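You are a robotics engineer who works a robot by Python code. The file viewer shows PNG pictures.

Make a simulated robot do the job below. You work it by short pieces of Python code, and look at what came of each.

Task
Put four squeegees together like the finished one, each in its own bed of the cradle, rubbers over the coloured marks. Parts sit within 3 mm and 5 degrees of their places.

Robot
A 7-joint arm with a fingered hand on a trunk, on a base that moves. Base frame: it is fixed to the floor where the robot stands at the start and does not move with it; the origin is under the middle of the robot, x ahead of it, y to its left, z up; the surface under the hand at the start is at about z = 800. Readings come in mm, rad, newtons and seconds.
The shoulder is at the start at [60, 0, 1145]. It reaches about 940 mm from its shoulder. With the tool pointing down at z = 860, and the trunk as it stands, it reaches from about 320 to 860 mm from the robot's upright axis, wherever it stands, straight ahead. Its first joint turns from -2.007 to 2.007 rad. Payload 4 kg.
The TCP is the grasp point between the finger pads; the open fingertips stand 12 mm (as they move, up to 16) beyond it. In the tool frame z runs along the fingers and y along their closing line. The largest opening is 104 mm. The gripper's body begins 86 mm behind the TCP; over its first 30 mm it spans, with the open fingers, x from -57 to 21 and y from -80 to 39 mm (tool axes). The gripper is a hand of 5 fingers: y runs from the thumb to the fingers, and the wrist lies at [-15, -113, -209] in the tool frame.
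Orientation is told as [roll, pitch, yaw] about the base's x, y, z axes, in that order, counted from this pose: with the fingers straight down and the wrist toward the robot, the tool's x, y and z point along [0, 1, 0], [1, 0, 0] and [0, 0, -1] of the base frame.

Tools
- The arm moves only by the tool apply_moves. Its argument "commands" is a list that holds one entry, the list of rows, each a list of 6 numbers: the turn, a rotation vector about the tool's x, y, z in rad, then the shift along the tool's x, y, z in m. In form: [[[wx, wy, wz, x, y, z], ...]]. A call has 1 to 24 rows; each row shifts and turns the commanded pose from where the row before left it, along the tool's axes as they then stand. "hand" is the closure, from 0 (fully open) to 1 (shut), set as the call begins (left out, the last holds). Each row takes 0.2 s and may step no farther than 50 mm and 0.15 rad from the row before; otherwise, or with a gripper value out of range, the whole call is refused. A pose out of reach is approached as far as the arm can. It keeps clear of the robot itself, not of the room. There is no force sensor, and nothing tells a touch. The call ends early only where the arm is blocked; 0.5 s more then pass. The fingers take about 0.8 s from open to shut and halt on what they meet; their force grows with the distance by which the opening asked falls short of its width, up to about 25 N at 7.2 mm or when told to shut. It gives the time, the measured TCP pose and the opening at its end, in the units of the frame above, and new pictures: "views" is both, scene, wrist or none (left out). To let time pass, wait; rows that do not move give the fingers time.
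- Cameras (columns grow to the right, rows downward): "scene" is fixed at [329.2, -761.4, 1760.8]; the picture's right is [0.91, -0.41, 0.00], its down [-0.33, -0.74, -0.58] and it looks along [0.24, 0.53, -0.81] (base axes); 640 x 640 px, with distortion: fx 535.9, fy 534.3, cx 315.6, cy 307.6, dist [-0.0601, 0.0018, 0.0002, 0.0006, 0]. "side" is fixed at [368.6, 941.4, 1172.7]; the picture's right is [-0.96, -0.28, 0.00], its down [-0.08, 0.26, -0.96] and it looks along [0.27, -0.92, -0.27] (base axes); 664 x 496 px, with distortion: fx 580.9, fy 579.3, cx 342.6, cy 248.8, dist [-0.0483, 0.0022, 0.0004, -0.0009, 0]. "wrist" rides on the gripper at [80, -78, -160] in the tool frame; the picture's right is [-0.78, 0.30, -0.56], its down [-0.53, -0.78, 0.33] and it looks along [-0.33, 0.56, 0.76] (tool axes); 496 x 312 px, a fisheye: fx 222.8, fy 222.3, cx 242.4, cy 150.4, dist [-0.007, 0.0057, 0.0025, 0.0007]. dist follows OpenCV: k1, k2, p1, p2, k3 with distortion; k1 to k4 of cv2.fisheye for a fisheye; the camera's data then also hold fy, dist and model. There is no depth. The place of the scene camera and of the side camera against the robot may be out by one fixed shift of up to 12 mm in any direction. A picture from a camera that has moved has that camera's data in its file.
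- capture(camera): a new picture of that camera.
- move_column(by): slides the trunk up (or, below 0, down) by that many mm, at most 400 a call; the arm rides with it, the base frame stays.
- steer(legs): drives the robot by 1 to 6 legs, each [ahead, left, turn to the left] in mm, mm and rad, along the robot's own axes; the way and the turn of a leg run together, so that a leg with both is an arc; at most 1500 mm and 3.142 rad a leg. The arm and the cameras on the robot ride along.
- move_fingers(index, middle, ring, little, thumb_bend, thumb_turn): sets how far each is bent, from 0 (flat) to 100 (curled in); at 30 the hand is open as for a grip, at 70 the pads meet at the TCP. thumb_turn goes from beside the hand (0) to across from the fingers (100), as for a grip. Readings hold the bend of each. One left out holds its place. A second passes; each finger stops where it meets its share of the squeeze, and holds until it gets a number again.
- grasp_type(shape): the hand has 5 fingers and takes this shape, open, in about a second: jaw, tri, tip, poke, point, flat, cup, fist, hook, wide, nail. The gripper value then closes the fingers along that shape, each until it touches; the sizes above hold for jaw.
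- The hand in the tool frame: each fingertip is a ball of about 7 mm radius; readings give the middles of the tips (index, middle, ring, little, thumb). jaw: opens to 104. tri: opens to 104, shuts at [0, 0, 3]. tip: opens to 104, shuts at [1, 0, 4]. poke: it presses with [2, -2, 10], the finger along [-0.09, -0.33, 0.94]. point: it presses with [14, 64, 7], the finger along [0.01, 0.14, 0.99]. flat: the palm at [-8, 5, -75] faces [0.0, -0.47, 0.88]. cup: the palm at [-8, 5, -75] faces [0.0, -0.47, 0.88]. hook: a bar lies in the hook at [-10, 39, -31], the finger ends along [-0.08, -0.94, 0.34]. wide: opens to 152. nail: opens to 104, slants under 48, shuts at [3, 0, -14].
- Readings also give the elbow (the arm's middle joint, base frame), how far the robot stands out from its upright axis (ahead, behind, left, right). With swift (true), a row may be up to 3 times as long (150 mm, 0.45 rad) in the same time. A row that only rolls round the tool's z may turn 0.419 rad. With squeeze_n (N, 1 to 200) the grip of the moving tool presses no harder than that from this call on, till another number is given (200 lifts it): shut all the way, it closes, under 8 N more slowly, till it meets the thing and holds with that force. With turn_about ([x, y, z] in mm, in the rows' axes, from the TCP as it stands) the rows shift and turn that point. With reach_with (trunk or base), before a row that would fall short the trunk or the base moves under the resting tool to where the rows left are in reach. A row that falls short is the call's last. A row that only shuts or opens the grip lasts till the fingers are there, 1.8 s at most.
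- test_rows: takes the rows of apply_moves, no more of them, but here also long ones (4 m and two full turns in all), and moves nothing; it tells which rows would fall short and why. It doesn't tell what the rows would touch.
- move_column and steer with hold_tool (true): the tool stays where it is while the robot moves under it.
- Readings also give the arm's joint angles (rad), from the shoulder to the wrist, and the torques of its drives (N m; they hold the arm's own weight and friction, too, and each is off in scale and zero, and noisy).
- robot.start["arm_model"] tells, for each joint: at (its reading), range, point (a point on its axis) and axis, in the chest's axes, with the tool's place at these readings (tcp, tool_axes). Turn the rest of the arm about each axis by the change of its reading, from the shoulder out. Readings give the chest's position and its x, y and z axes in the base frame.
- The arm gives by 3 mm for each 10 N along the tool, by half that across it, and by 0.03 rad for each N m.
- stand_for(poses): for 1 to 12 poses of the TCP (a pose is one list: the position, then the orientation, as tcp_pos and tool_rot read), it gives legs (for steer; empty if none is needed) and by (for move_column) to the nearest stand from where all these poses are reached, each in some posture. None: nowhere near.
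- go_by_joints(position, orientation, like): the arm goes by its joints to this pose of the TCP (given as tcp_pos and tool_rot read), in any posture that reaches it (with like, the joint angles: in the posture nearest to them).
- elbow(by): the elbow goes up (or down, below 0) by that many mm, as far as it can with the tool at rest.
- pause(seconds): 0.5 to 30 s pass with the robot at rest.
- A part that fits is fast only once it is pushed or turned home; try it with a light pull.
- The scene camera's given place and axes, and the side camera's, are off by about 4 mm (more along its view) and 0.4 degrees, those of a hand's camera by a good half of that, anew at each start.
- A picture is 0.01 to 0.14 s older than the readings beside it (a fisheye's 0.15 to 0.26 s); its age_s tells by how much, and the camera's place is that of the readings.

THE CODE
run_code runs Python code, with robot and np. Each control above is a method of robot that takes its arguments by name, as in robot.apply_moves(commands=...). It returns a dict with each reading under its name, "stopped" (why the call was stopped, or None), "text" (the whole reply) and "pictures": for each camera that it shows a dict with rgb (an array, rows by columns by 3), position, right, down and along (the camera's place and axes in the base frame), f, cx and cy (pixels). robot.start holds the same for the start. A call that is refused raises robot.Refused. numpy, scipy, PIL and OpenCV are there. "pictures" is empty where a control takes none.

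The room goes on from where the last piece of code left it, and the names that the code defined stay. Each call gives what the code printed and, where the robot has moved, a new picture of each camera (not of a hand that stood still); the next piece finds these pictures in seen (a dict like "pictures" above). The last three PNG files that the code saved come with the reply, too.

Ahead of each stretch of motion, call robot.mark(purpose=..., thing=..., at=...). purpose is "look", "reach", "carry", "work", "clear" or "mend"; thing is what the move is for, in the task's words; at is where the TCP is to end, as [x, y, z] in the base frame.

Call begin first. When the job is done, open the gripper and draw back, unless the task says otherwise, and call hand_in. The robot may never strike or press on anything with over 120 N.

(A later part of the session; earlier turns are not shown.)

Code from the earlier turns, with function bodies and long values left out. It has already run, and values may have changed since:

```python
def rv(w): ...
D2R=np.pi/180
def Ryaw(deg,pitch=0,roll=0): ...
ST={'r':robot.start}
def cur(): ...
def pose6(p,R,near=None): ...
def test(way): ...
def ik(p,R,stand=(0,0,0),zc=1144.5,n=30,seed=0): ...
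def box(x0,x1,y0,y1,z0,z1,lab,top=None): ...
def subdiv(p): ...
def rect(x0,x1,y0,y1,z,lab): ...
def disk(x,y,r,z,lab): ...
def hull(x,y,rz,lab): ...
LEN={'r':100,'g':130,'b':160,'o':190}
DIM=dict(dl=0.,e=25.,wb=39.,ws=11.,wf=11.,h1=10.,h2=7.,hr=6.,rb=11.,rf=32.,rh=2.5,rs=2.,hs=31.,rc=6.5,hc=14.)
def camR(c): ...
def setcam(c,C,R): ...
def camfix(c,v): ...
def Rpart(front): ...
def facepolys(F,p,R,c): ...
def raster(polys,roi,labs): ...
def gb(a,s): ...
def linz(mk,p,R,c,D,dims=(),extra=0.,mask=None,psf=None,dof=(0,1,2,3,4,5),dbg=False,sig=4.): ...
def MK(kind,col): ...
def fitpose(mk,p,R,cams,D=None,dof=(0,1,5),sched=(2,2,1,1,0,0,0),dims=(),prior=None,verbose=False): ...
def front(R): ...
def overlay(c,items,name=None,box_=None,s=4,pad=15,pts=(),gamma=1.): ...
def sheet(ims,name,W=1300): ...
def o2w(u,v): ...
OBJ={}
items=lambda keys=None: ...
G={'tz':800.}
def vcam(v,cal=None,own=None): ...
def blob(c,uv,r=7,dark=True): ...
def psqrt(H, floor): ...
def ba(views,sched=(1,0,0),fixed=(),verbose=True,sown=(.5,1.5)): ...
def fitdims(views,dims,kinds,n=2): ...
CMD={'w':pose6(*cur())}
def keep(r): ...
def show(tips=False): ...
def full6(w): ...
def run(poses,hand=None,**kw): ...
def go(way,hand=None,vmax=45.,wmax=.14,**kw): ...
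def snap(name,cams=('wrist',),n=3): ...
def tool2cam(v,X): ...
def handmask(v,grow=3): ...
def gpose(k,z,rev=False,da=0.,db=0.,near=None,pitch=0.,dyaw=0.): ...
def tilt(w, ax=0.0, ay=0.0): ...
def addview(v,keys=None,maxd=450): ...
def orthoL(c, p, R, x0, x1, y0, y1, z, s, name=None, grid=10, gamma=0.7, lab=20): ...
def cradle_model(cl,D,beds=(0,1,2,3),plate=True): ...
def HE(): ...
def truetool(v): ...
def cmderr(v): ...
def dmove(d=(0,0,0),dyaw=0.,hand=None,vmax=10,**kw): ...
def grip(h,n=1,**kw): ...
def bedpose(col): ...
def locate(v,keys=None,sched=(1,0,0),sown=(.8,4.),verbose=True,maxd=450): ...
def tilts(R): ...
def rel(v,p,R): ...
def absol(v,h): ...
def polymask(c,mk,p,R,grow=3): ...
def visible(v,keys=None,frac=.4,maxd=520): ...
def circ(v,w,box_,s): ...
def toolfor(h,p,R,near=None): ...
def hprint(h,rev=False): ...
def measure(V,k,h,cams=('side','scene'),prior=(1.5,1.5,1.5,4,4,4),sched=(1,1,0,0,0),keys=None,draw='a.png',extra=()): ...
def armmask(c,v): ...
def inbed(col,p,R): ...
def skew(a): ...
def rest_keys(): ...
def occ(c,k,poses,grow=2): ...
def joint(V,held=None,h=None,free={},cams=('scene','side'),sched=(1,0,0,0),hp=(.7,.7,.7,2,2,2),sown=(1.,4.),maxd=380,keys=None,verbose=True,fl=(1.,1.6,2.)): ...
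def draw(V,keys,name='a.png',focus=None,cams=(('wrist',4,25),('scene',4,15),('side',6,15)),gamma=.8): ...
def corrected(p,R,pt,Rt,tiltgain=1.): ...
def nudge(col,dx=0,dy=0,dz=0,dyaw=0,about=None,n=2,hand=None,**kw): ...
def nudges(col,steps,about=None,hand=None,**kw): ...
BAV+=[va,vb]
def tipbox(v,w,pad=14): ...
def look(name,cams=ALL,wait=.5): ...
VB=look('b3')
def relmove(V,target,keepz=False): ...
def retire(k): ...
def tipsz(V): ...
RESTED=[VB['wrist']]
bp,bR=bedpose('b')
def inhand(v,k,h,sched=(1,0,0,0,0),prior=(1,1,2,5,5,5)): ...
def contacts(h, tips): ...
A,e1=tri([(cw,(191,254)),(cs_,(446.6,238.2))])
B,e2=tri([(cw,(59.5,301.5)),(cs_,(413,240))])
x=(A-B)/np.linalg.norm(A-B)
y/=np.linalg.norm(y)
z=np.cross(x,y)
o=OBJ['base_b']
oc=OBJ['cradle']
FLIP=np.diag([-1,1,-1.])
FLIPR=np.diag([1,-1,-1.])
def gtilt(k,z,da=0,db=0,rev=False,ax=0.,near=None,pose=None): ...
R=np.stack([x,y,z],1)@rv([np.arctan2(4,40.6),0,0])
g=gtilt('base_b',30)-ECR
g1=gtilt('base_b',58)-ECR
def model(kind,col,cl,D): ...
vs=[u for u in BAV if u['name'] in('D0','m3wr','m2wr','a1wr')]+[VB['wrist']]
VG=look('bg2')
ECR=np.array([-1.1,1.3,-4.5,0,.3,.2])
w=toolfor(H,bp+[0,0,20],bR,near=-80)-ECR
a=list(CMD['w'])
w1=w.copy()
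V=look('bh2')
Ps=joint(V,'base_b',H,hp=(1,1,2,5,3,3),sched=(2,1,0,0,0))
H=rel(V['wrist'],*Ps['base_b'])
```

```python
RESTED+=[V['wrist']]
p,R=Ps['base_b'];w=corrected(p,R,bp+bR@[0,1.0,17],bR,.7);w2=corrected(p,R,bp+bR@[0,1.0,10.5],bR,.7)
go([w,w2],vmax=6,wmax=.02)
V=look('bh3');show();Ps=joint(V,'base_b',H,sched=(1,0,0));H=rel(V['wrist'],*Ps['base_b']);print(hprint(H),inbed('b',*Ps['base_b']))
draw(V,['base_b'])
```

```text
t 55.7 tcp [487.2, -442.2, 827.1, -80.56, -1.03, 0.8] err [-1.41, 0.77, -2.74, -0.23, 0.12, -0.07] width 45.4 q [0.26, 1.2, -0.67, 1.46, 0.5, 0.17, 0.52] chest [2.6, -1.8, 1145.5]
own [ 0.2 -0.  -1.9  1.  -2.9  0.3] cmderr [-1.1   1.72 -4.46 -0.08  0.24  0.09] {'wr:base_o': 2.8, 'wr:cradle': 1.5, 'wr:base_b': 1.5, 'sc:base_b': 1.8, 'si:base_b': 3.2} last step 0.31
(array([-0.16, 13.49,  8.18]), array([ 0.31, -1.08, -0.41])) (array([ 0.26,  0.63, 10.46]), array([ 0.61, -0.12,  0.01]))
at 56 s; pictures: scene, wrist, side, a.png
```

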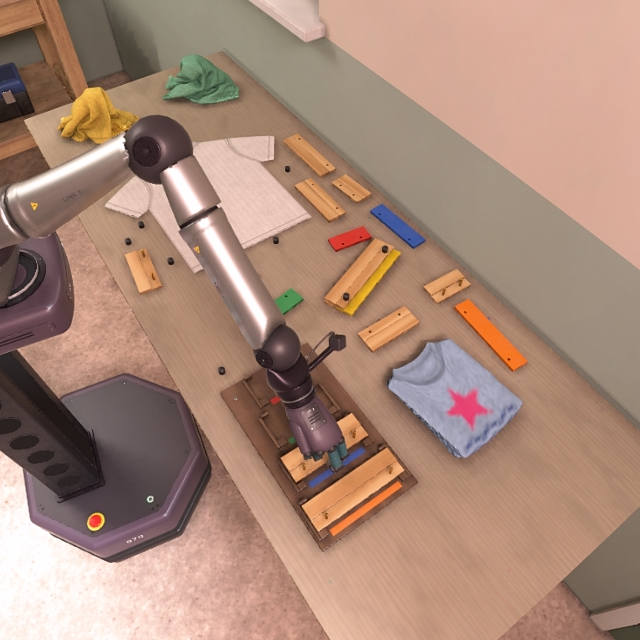

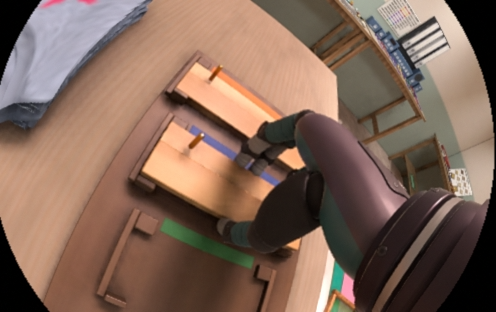

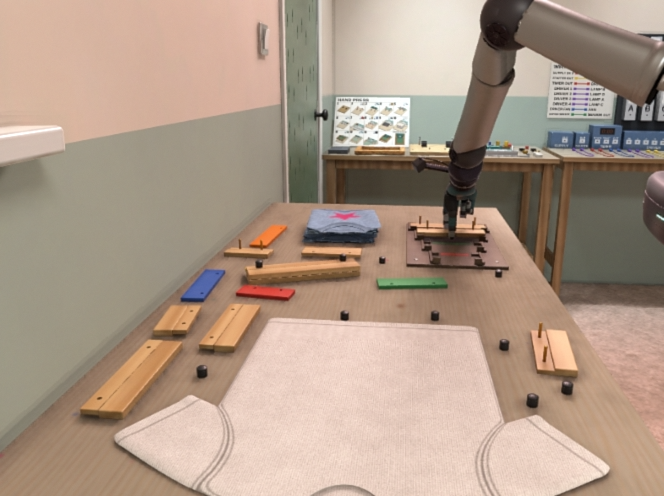

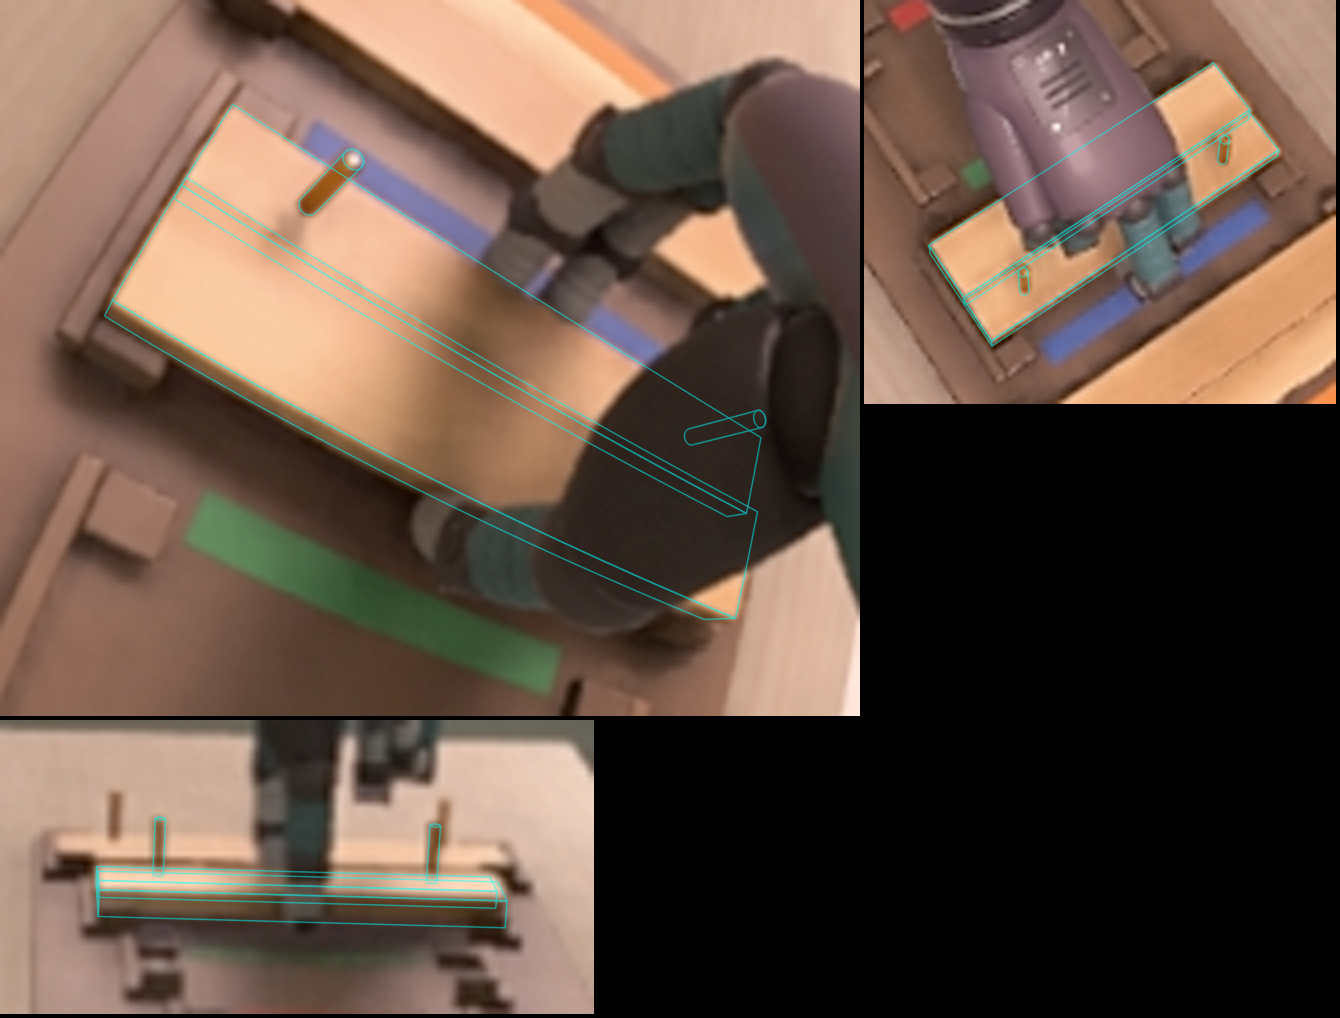

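```python
RESTED+=[V['wrist']]
nudges('b',[(0,-1,-1),(0,-1.4,-2.5),(0,-1.4,-5),(0,-1.4,-7)])
V=look('bh4');show(True);Ps=joint(V,'base_b',H,sched=(1,0,0));H=rel(V['wrist'],*Ps['base_b']);print(hprint(H),inbed('b',*Ps['base_b']))
draw(V,['base_b'])
```

```text
t 57.4 tcp [488.4, -441.6, 820.6, -80.67, -1.03, 0.8] err [0.04, -0.0, -2.24, -0.34, 0.12, -0.07] width 45.3 q [0.26, 1.21, -0.67, 1.45, 0.5, 0.17, 0.53] chest [2.6, -1.9, 1145.5]
  bend [54.0, 53.0, 100.0, 100.0, 53.0, 100.0] tips [[9.1, 27.6, 3.5], [-9.1, 28.9, 3.7], [-25.1, -3.7, -66.2], [-36.9, -6.9, -71.7], [0.2, -32.9, 3.3]] tau [-1.19, -19.12, -6.12, -5.44, -0.27, -0.84, -0.38]
own [ 0.5  0.4 -1.8  5.2 -2.8  0.3] cmderr [-0.39  1.02 -3.07 -0.14  0.5   0.05] {'wr:base_o': 6.6, 'wr:cradle': 1.3, 'wr:base_b': 2.1, 'sc:base_b': 2.9, 'si:base_b': 2.7} last step 0.69
(array([-0.15, 13.76,  8.08]), array([-0.44,  0.82, -0.54])) (array([-0.31,  0.28,  4.88]), array([1.1 , 1.73, 0.08]))
at 57 s; pictures: scene, wrist, side, a.png
```

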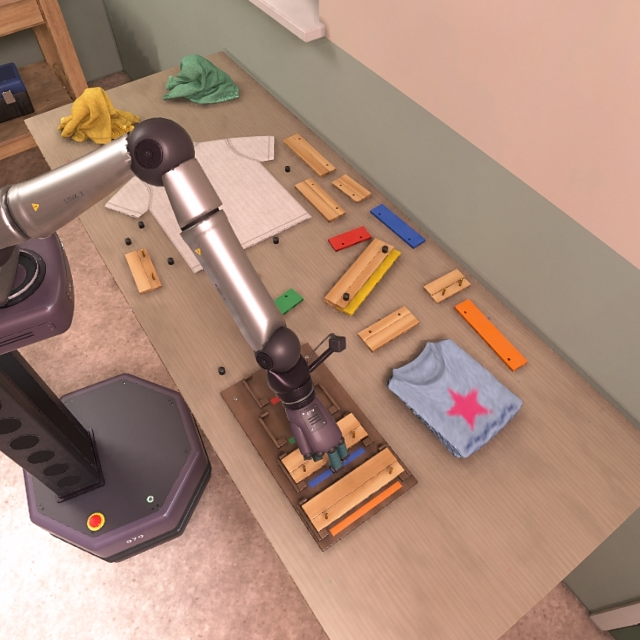

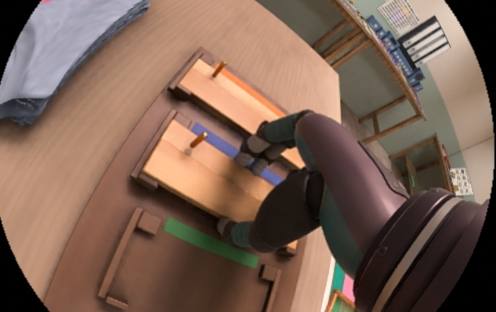

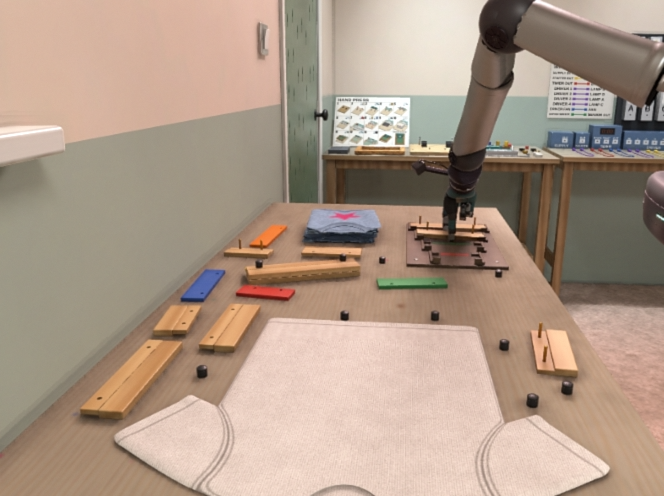

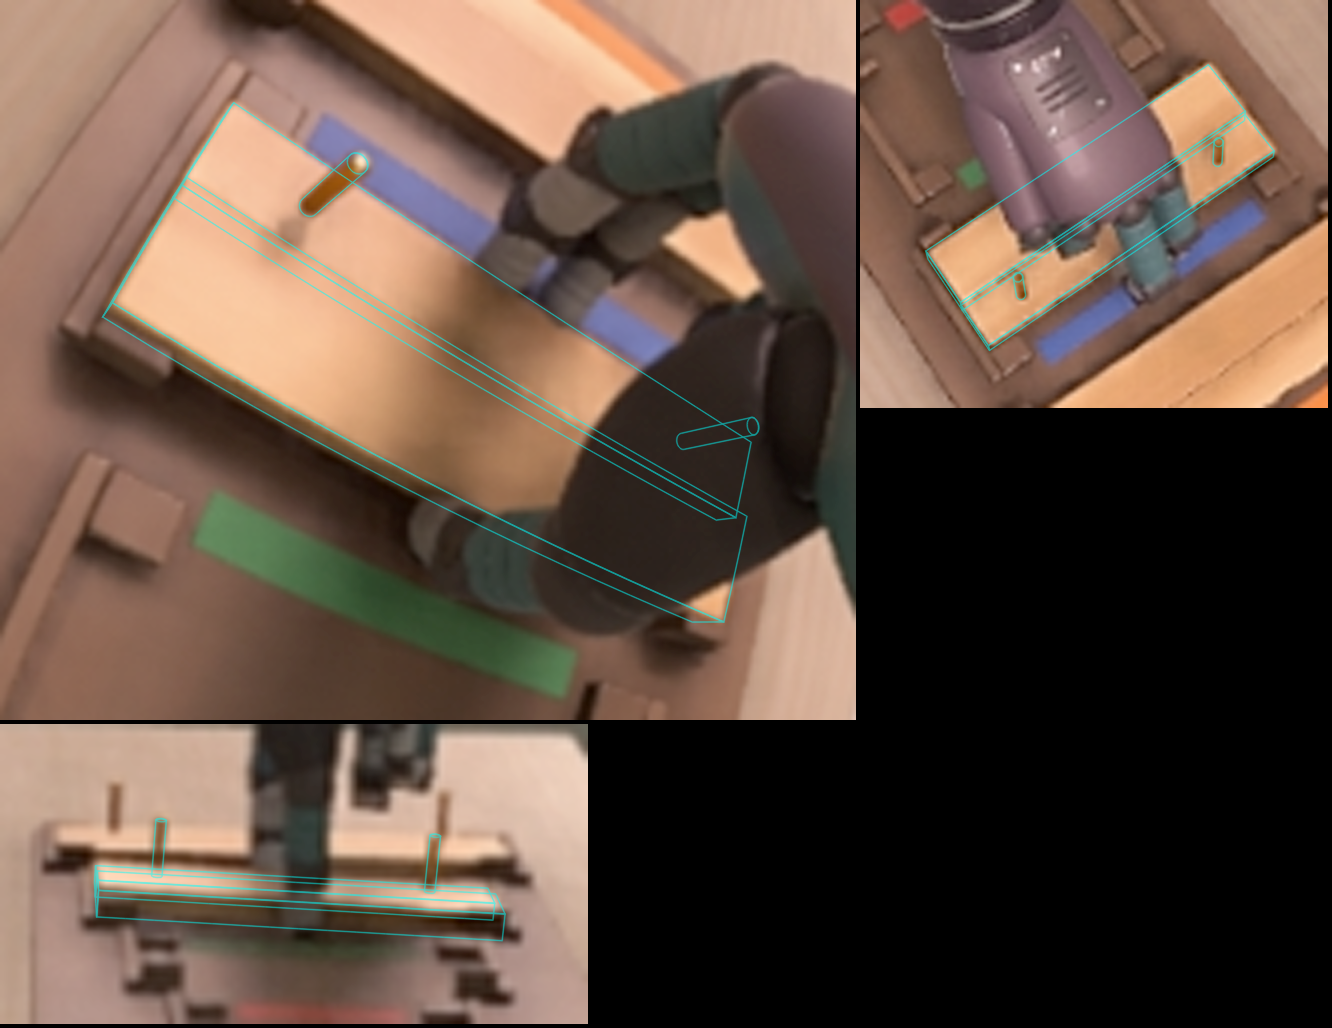

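```python
nudges('b',[(.8,-.4,.3),(1.5,-.7,.3),(1.5,-.7,-.8)])
V=look('bh5');show(True);Ps=joint(V,'base_b',H,sched=(1,0,0,0));H=rel(V['wrist'],*Ps['base_b']);print(hprint(H),inbed('b',*Ps['base_b']))
draw(V,['base_b'])
```

```text
t 58.5 tcp [486.3, -440.7, 820.9, -80.67, -0.97, 0.8] err [-0.46, 0.47, -1.14, -0.34, 0.18, -0.07] width 45.3 q [0.27, 1.21, -0.66, 1.46, 0.5, 0.16, 0.52] chest [2.5, -0.9, 1145.1]
  bend [53.0, 53.0, 100.0, 100.0, 54.0, 100.0] tips [[9.3, 28.8, 4.4], [-9.1, 28.9, 3.7], [-25.1, -3.7, -66.2], [-36.9, -6.9, -71.7], [0.2, -32.9, 3.3]] tau [-0.92, -18.23, -5.06, -4.75, -0.33, -0.38, -0.46]
own [-0.2  1.2 -0.7  3.1 -3.6  0.4] cmderr [-0.14  0.77 -3.29 -0.14  0.44  0.19] {'wr:base_o': 2.1, 'wr:cradle': 1.0, 'wr:base_b': 0.8, 'sc:base_b': 2.7, 'si:base_b': 3.3} last step 0.33
(array([ 0.18, 13.69,  7.78]), array([ 0.07,  0.81, -0.55])) (array([ 0.65, -0.2 ,  4.19]), array([0.64, 1.87, 0.1 ]))
at 59 s; pictures: scene, wrist, side, a.png
```

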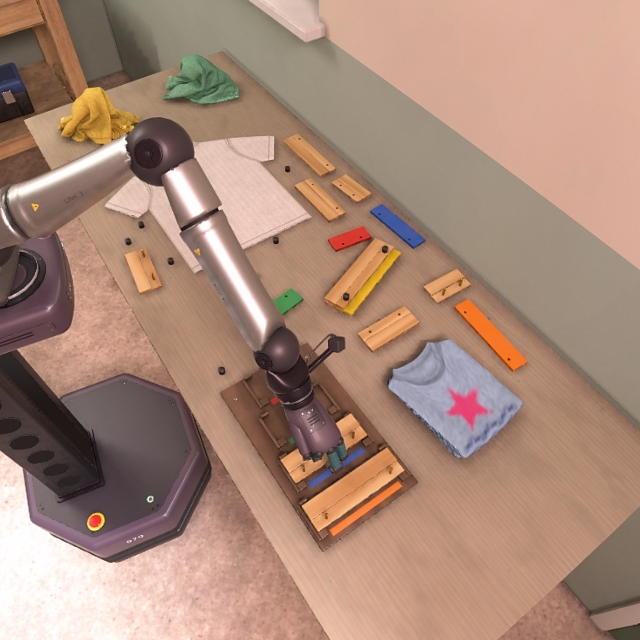

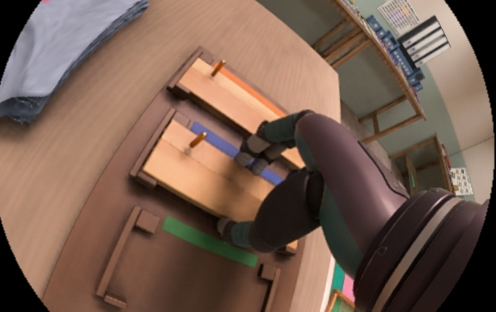

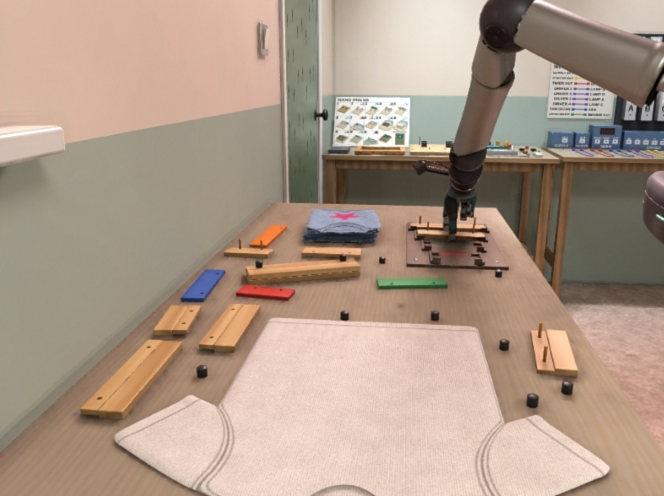

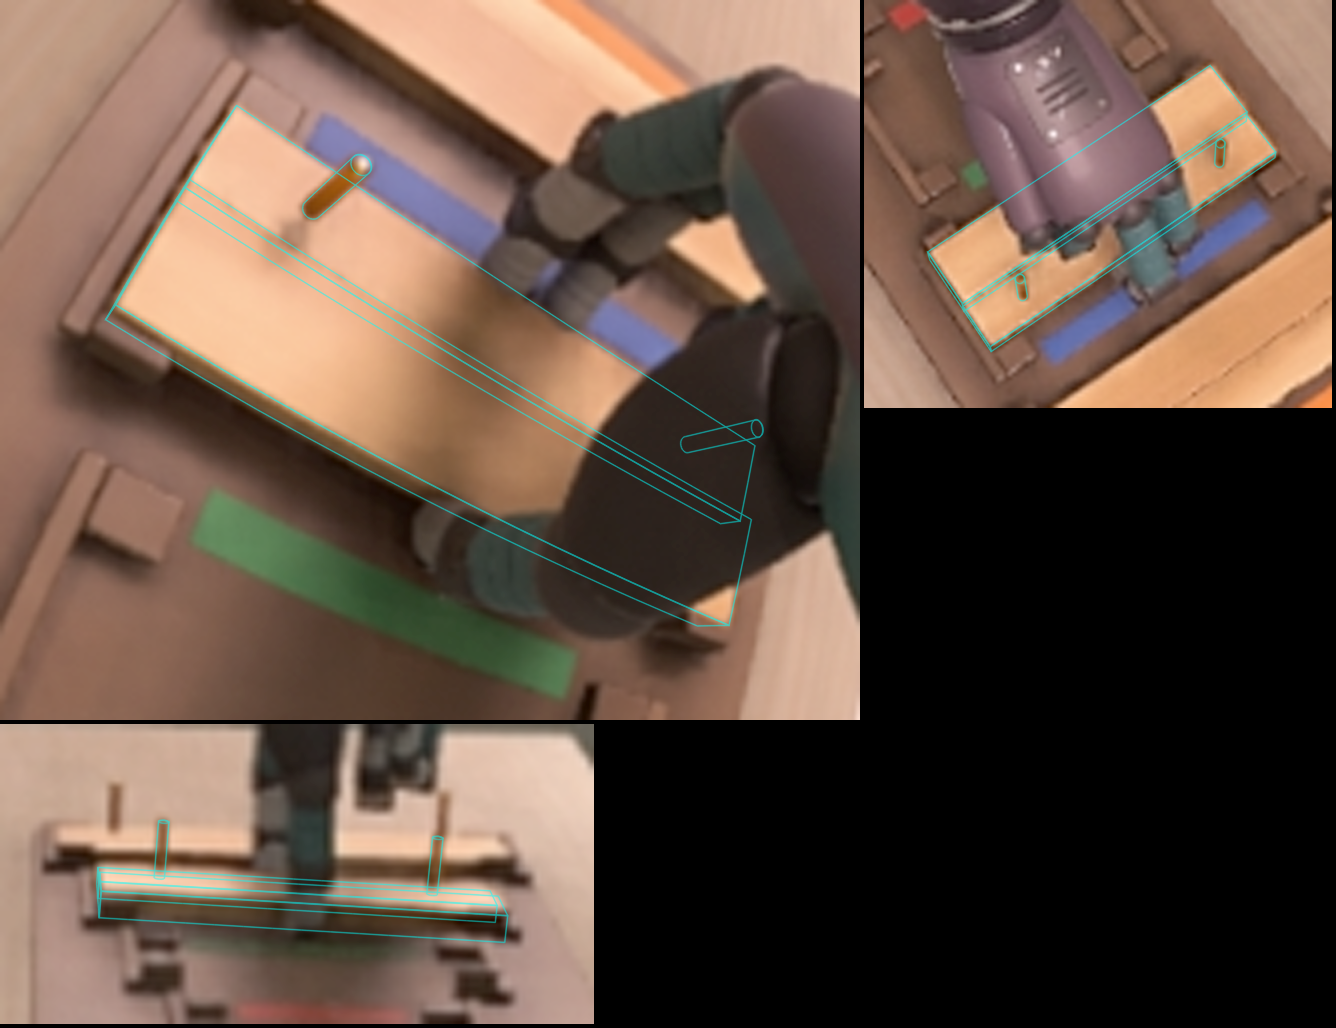

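```python
RESTED+=[V['wrist']]
robot.mark(purpose='clear',thing='base half of the blue squeegee',at=[480,-380,890])
def release(h=.33,dz=1.2,n=3):
    w=CMD['w'];return run([(np.array(w[:3])+[0,0,dz],Ryaw(*w[3:]))]*n,hand=h)
release();show(True)
w=CMD['w'];go([[w[0],w[1],w[2]+36]+w[3:],[w[0]-8,w[1]+70,895,w[3]+12,0,0]],vmax=30)
o=OBJ['base_b'];o.update(held=False,free=False,dz=DIM['pt']);o['p'],o['R']=bedpose('b')
VA=look('a2');show(True)
Ps=joint(VA,free={'base_b':[1,1,1,1,1,1]});print(inbed('b',*Ps['base_b']));draw(VA,['base_b'])
```

```text
t 59.7 tcp [486.2, -439.4, 820.1, -80.56, -1.03, 0.8] err [-0.56, 1.77, -3.14, -0.23, 0.12, -0.07] width 69.7 q [0.26, 1.2, -0.66, 1.46, 0.5, 0.16, 0.52] chest [2.4, -0.8, 1145.0]
  bend [43.0, 43.0, 97.0, 98.0, 43.0, 99.0] tips [[8.8, 41.7, 4.2], [-8.4, 42.1, 3.3], [-25.0, -6.8, -58.1], [-37.3, -7.7, -64.3], [-0.3, -44.2, 3.0]] tau [-1.23, -19.44, -6.37, -5.5, -0.2, -1.0, -0.31]
t 62.0 tcp [480.0, -370.0, 893.7, -68.47, 0.0, -0.06] err [1.24, 1.17, -1.3, -0.14, 0.0, -0.06] width 70.0 q [0.21, 0.9, -0.58, 1.73, 0.38, 0.09, 0.34] chest [2.2, -0.5, 1145.0]
  bend [43.0, 43.0, 95.0, 96.0, 43.0, 99.0] tips [[8.8, 41.7, 4.2], [-8.4, 42.1, 3.3], [-25.2, -6.4, -54.9], [-36.1, -7.7, -61.2], [0.1, -42.6, 2.8]] tau [-1.03, -16.34, -4.82, -6.58, -0.13, -0.99, -0.33]
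own [ 0.4  0.7 -1.6 -0.6  0.5 -3.1] cmderr [ 0.02  1.73 -3.61 -0.35  0.11 -0.01] {'wr:top_g': 4.7, 'wr:base_b': 1.3, 'wr:base_o': 5.0, 'wr:cap_6': 4.7, 'wr:cradle': 3.0, 'sc:base_b': 1.2, 'si:base_b': 3.6} last step 0.12
(array([ 0.77, -0.02,  0.16]), array([ 0.22,  0.01, -0.01]))
at 62 s; pictures: scene, wrist, side, a.png
```

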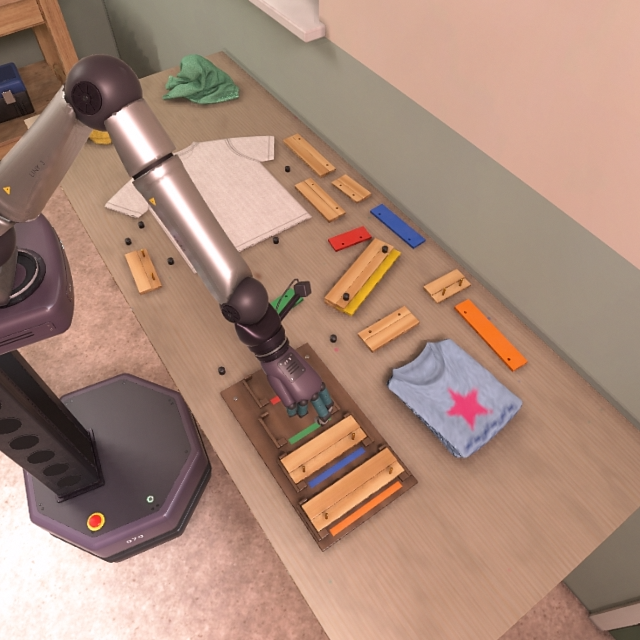

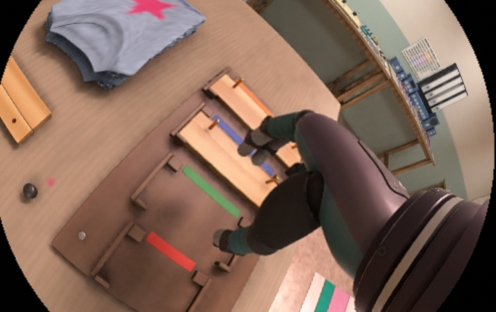

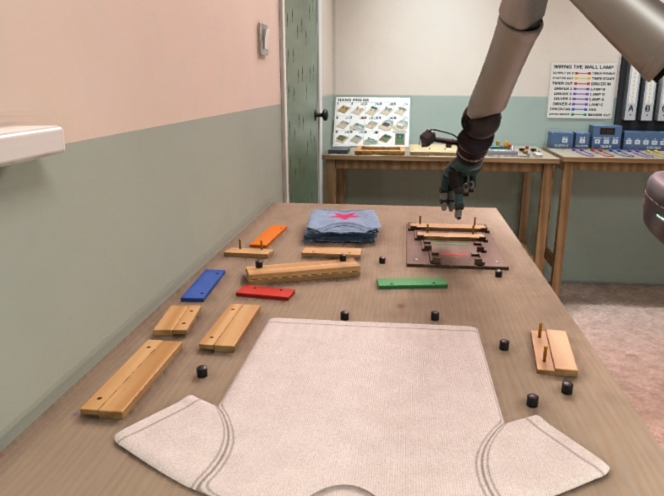

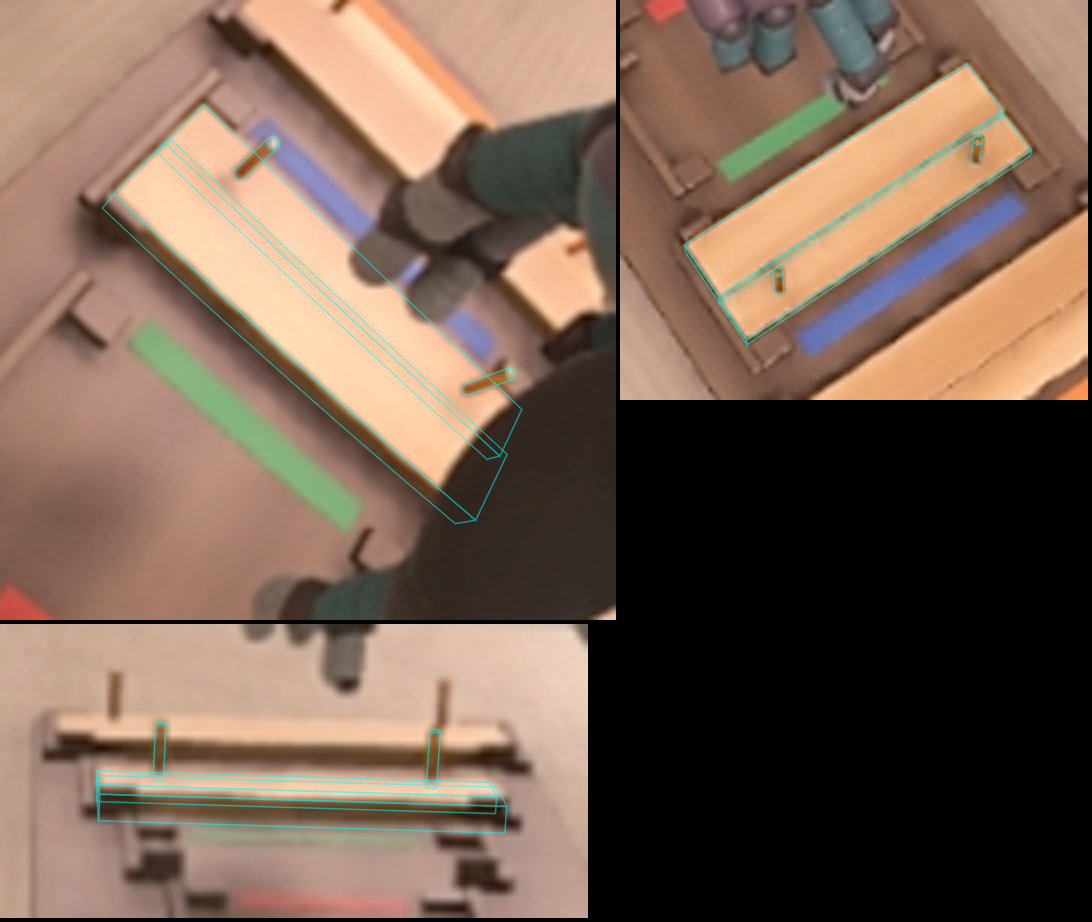

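```python
def settle(k,pose):
    o=OBJ[k];o['p']=np.r_[pose[0][:2],G['tz']+o.get('dz',0)];o['R']=Rpart(front(pose[1]))
settle('base_b',Ps['base_b']);RESTED.append(VA['wrist'])
g=gpose('base_g',12);robot.mark(purpose='reach',thing='base half of the green squeegee',at=[float(x) for x in g[:3]])
def steer(legs,hold=False):
    p0,R0=cur();r=keep(robot.steer(legs=legs,hold_tool=True) if hold else robot.steer(legs=legs));p1,R1=cur()
    w=CMD['w'];Q=R1@R0.T;Q=rv([0,0,np.arctan2(Q[1,0],Q[0,0])])
    CMD['w']=pose6(p1+Q@(np.array(w[:3])-p0),Q@Ryaw(*w[3:]),w[3]);print('robot',r['robot x, y, heading'],r['text'].split('time_s')[0]);show()
steer([[0,-180,0]],True)
g=gpose('base_g',35,db=21,pitch=-1.5);print(g)
print(test([[430,-20,900,-20],[g[0]+10,g[1]-10,885,0],g,gpose('base_g',11,db=21)]))
```

```text
robot [0.6, -178.8, -0.005] 
t 66.0 tcp [479.0, -369.7, 893.3, -68.47, 0.0, -0.06] err [1.24, 1.17, -1.3, -0.14, 0.0, -0.06] width 70.0 q [-0.46, 0.92, -0.86, 2.01, 0.54, 0.13, 0.62] chest [1.0, -179.6, 1145.8]
[np.float64(303.245701133744), np.float64(132.1328830769195), np.float64(835.358969725521), np.float64(2.6378346895975255), np.float64(-1.4999999999999958), np.float64(-1.987846675914698e-16)]
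every row is in reach
fingertips at the last pose, as now bent (base frame): [[345.0, 143.0, 807.0], [346.0, 126.0, 807.0], [298.0, 107.0, 866.0], [297.0, 96.0, 873.0], [261.0, 130.0, 808.0]]
at 66 s; pictures: scene, wrist, side
```

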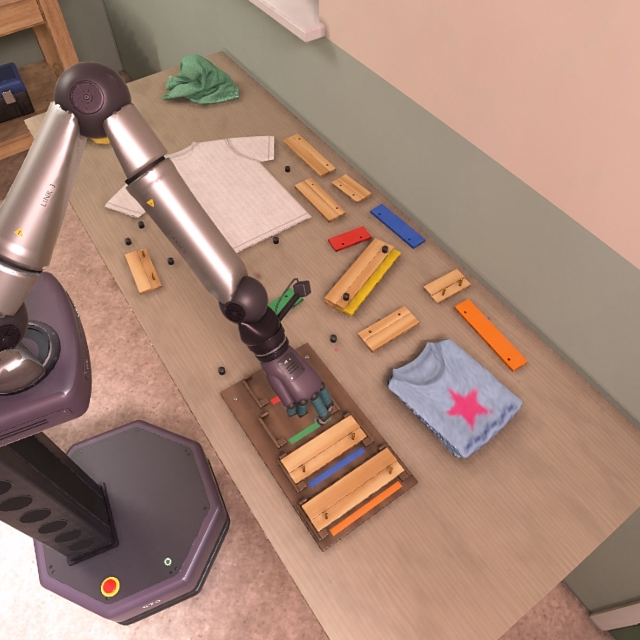

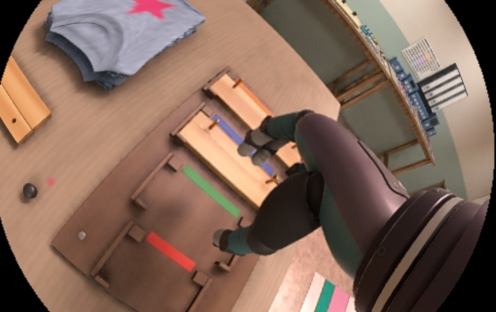

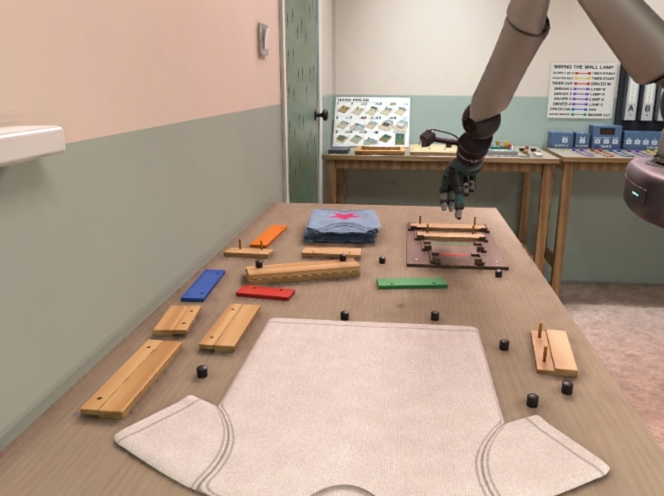

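```python
g=gpose('base_g',42,db=21,da=-10,pitch=-1.5)
go([[430,-20,900,-20],[g[0]+10,g[1]-10,885,0],g])
keep(robot.move_fingers(index=64,middle=64,thumb_bend=33))
V=look('gb');show(True)
Ps=joint(V,free={'base_g':[2,2,.05,.05,.05,2]},sown=(2,5));print(Ps['base_g'][0]-OBJ['base_g']['p'],tipsz(V))
sheet([circ(V['side'],V['wrist'],tipbox(V['side'],V['wrist'],28),8),circ(V['wrist'],V['wrist'],(130,90,330,290),4)],'a.png',W=1900)
```

```text
t 74.5 tcp [307.5, 144.3, 840.5, 2.18, -1.26, 0.0] err [4.71, 2.18, -1.86, -0.46, 0.24, 0.0] width 57.2 q [-0.89, 0.83, 0.31, 2.12, -1.79, 0.81, 2.72] chest [1.5, -177.9, 1145.0]
  bend [63.0, 63.0, 95.0, 96.0, 33.0, 99.0] tips [[4.9, 16.4, 3.0], [-10.7, 14.9, 3.6], [-25.2, -6.4, -54.9], [-36.1, -7.7, -61.2], [-3.3, -55.6, 3.2]] tau [-1.06, -14.28, -0.12, -3.77, -0.42, 0.69, -0.32]
own [ 0.2  0.1  0.1 -5.9 -5.2 -1.3] cmderr [ 2.76  1.92 -1.4  -0.41 -0.09 -0.48] {'wr:base_g': 1.1, 'wr:cap_0': 1.9, 'wr:cap_1': 4.0, 'sc:base_g': 1.6, 'si:base_g': 1.1} last step 0.16
[ 0.10447187  0.30761203 -0.00237482] [38.  37.5 35.9]
at 75 s; pictures: scene, wrist, side, a.png
```

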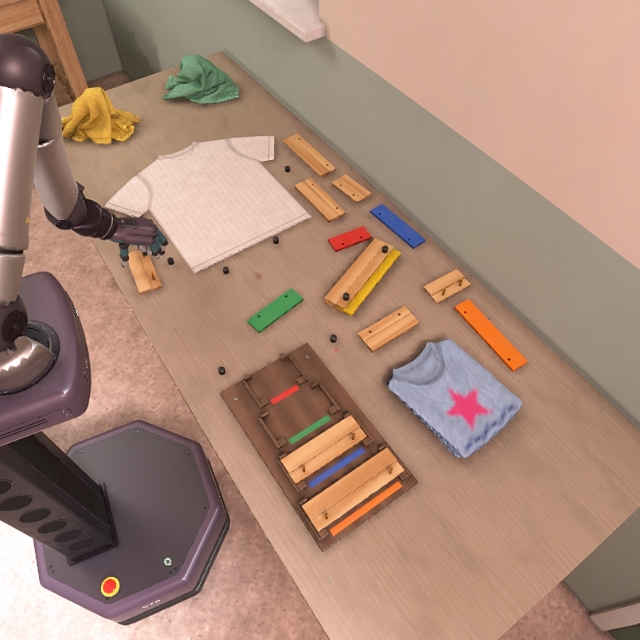

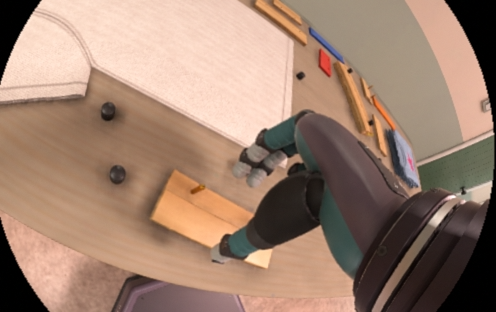

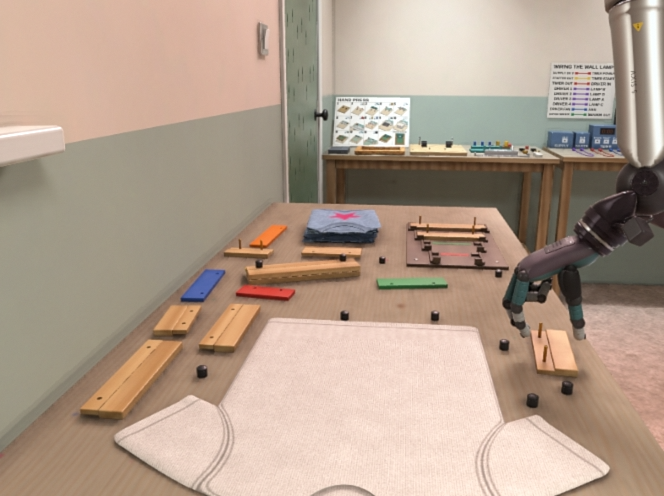

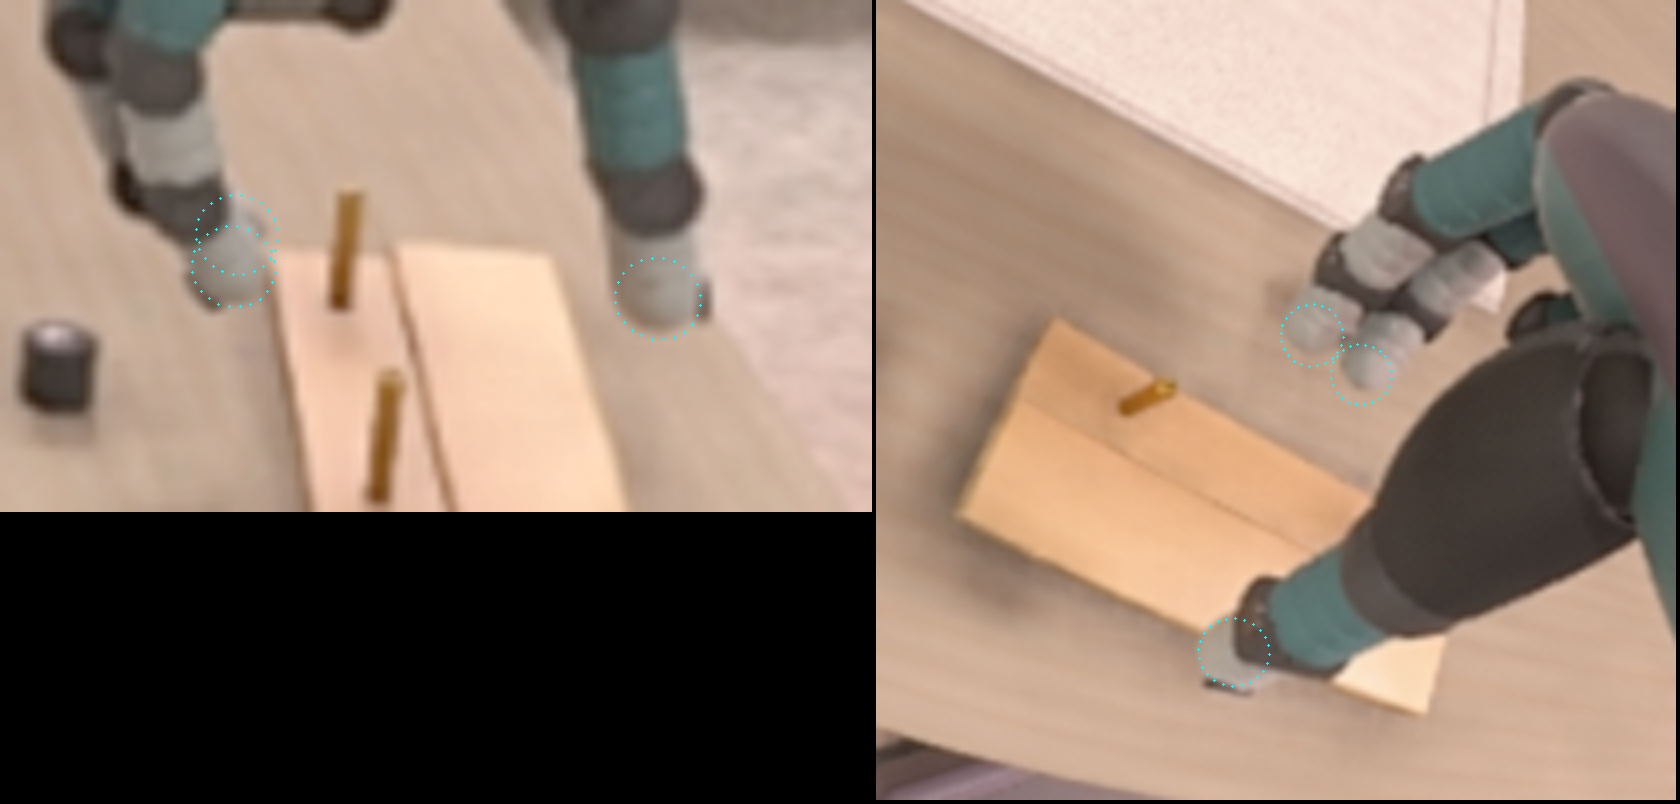

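```python
RESTED.append(V['wrist']);settle('base_g',Ps['base_g'])
w=relmove(V,gpose('base_g',9.8,db=20,da=-3,pitch=-.3));w1=w.copy();w1[2]+=14
go([w1,w],vmax=12);show(True)
keep(robot.move_fingers(index=78,middle=78))
VG=look('gg');show(True);Ps=joint(VG,free={'base_g':[4,4,.5,2,2,4]},sched=(2,1,0,0,0));H=rel(VG['wrist'],*Ps['base_g']);print(hprint(H),tipsz(VG),contacts(H,VG['wrist']['tips']),tilts(Ps['base_g'][1]),Ps['base_g'][0]-OBJ['base_g']['p'])
draw(VG,['base_g'],cams=(('wrist',4,25),('side',8,25)))
```

```text
t 76.1 tcp [302.8, 134.4, 812.8, 2.92, -0.4, 0.46] err [3.35, 0.92, 1.24, -0.23, -0.19, -0.02] width 55.7 q [-0.88, 0.92, 0.3, 2.13, -1.92, 0.81, 2.84] chest [1.4, -178.2, 1145.1]
  bend [64.0, 64.0, 95.0, 96.0, 33.0, 99.0] tips [[5.2, 14.9, 4.0], [-10.7, 14.9, 3.6], [-25.2, -6.4, -54.9], [-36.1, -7.7, -61.2], [-3.3, -55.6, 3.2]] tau [-2.05, -12.77, 0.45, -2.55, -0.38, -0.08, -0.31]
t 77.8 tcp [301.3, 134.3, 810.8, 3.09, -0.4, 0.29] err [1.85, 0.82, -0.76, -0.06, -0.19, -0.19] width 49.1 q [-0.88, 0.92, 0.3, 2.12, -1.92, 0.81, 2.84] chest [1.5, -177.9, 1145.0]
  bend [71.0, 71.0, 95.0, 96.0, 34.0, 100.0] tips [[6.9, 5.8, 0.9], [-11.3, 6.6, 0.2], [-25.2, -6.4, -54.9], [-36.1, -7.7, -61.2], [-3.3, -56.6, 1.8]] tau [-1.18, -14.46, 0.05, -2.94, -0.32, 0.54, -0.34]
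own [ 0.2 -0.1  0.  -3.4 -2.  -9.8] cmderr [ 0.76  1.35 -1.84 -0.6  -0.1  -0.42] {'wr:base_g': 3.0, 'wr:cap_0': 3.0, 'wr:cap_1': 4.6, 'sc:base_g': 4.8, 'si:base_g': 2.7} last step 1.13
(array([-3.12, -5.65,  9.71]), array([1.54, 0.21, 2.26])) [8.5 9.2 7.2] [[-10.5, 10.8, 9.1], [7.7, 12.3, 9.9], [2.2, -51.1, 6.5]] [-0.26 -1.23] [-2.49940005 -0.68715437 -0.38543765]
at 78 s; pictures: scene, wrist, side, a.png
```

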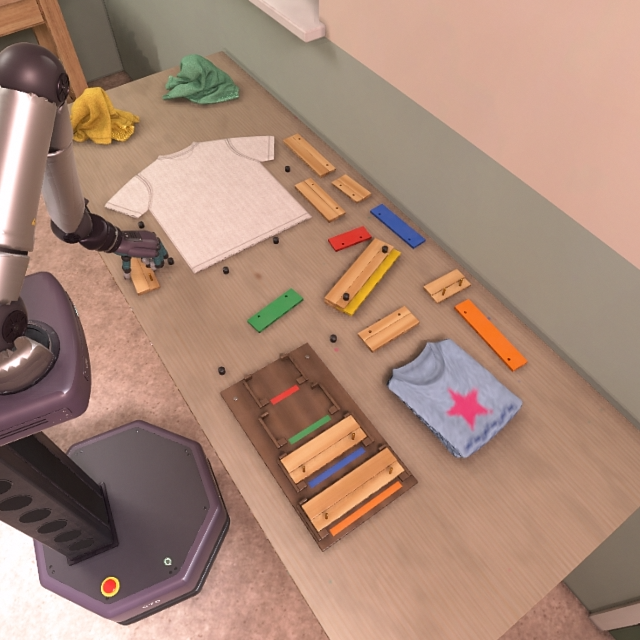

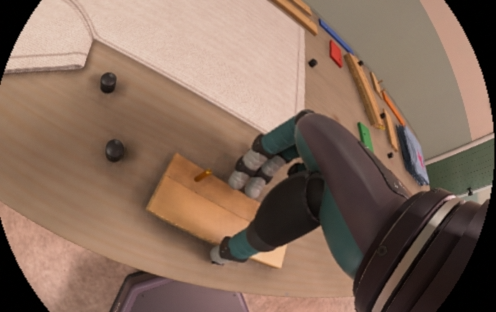

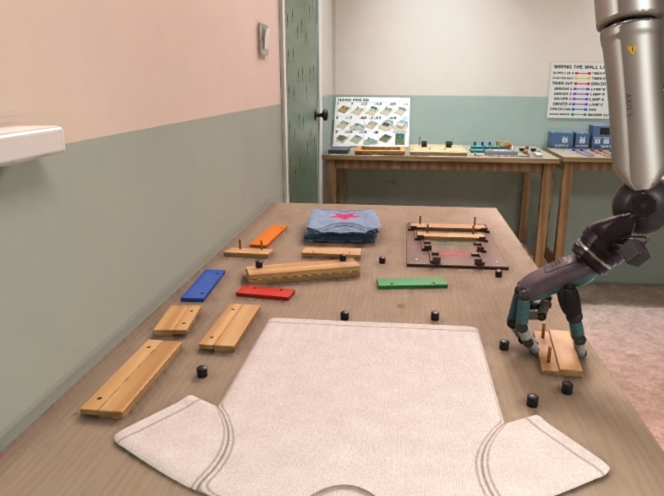

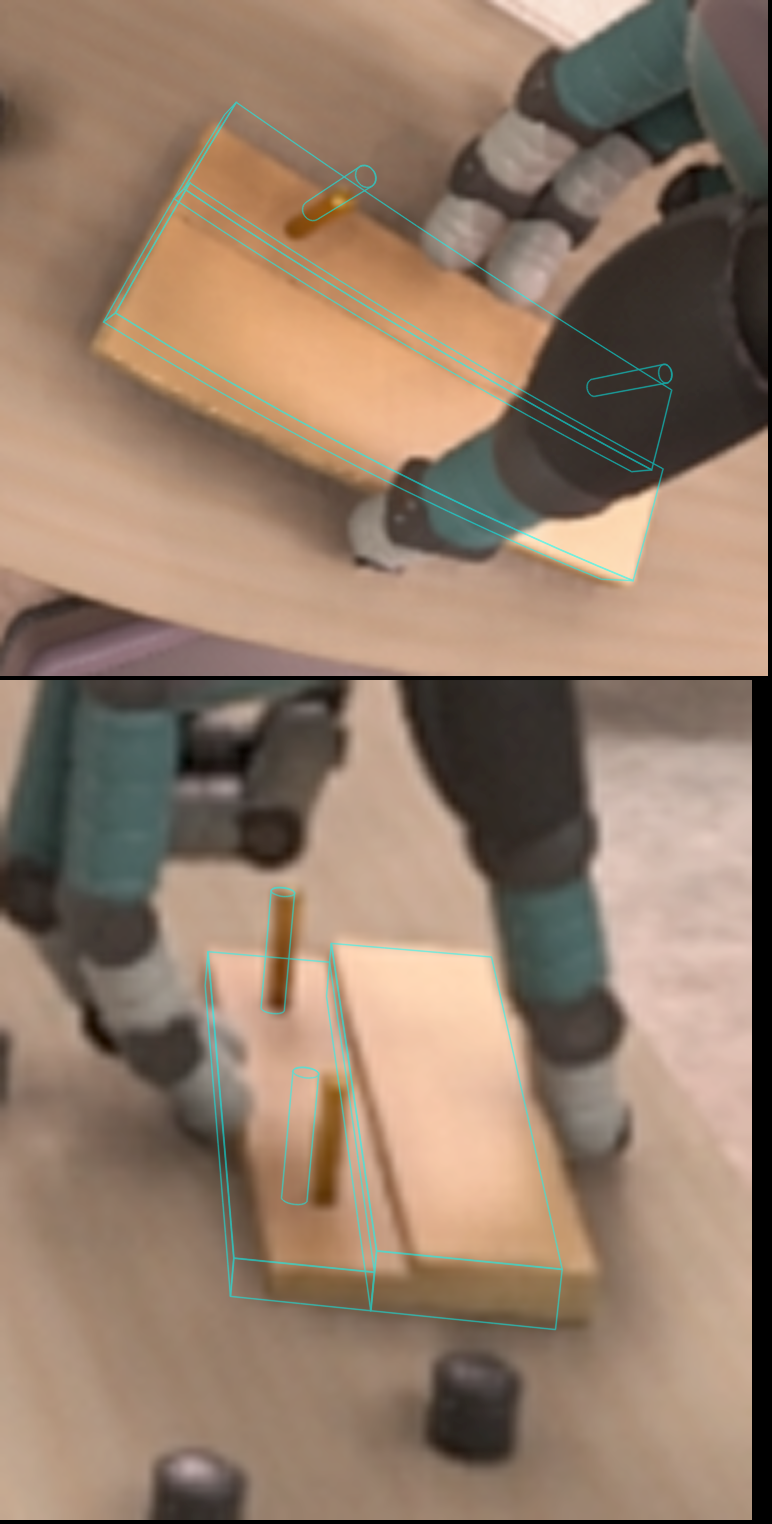

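```python
def refit(V,k,p,R,prior,n=2,sched=(2,1,0,0),**kw):
    o=OBJ[k];keep_=(o['p'],o['R']);o['p'],o['R']=p,R
    for i in range(n):
        Ps=joint(V,free={k:prior},sched=sched if i==0 else (0,0,0),verbose=i==n-1,**kw);o['p'],o['R']=Ps[k]
    o['p'],o['R']=keep_;return Ps
o=OBJ['base_g'];VG['wrist']['own']*=0
Ps=refit(VG,'base_g',o['p']-o['R'][:,1]*5.5,rv([0,0,2*D2R])@o['R'],[3,3,1,3,3,3],n=3)
H=rel(VG['wrist'],*Ps['base_g']);print(hprint(H),tipsz(VG),contacts(H,VG['wrist']['tips']),tilts(Ps['base_g'][1]),Ps['base_g'][0]-o['p'])
draw(VG,['base_g'],cams=(('wrist',4,25),('side',7,20)))
```

```text
own [ 0.9 -0.1  0.1 -3.4  2.7 -5. ] cmderr [ 1.47  1.35 -1.77 -0.33  0.16 -0.4 ] {'wr:base_g': 1.6, 'wr:cap_0': 3.7, 'wr:cap_1': 4.6, 'sc:base_g': 2.5, 'si:base_g': 2.8} last step 0.65
(array([-2.01, -8.97, 10.22]), array([-0.25, -0.57, -0.6 ])) [8.5 9.2 7.6] [[-8.7, 14.9, 9.3], [9.6, 15.5, 9.9], [0.9, -47.6, 8.6]] [0.49 0.29] [-5.18898236  0.24124604 -0.79876357]
at 78 s; pictures: a.png
```

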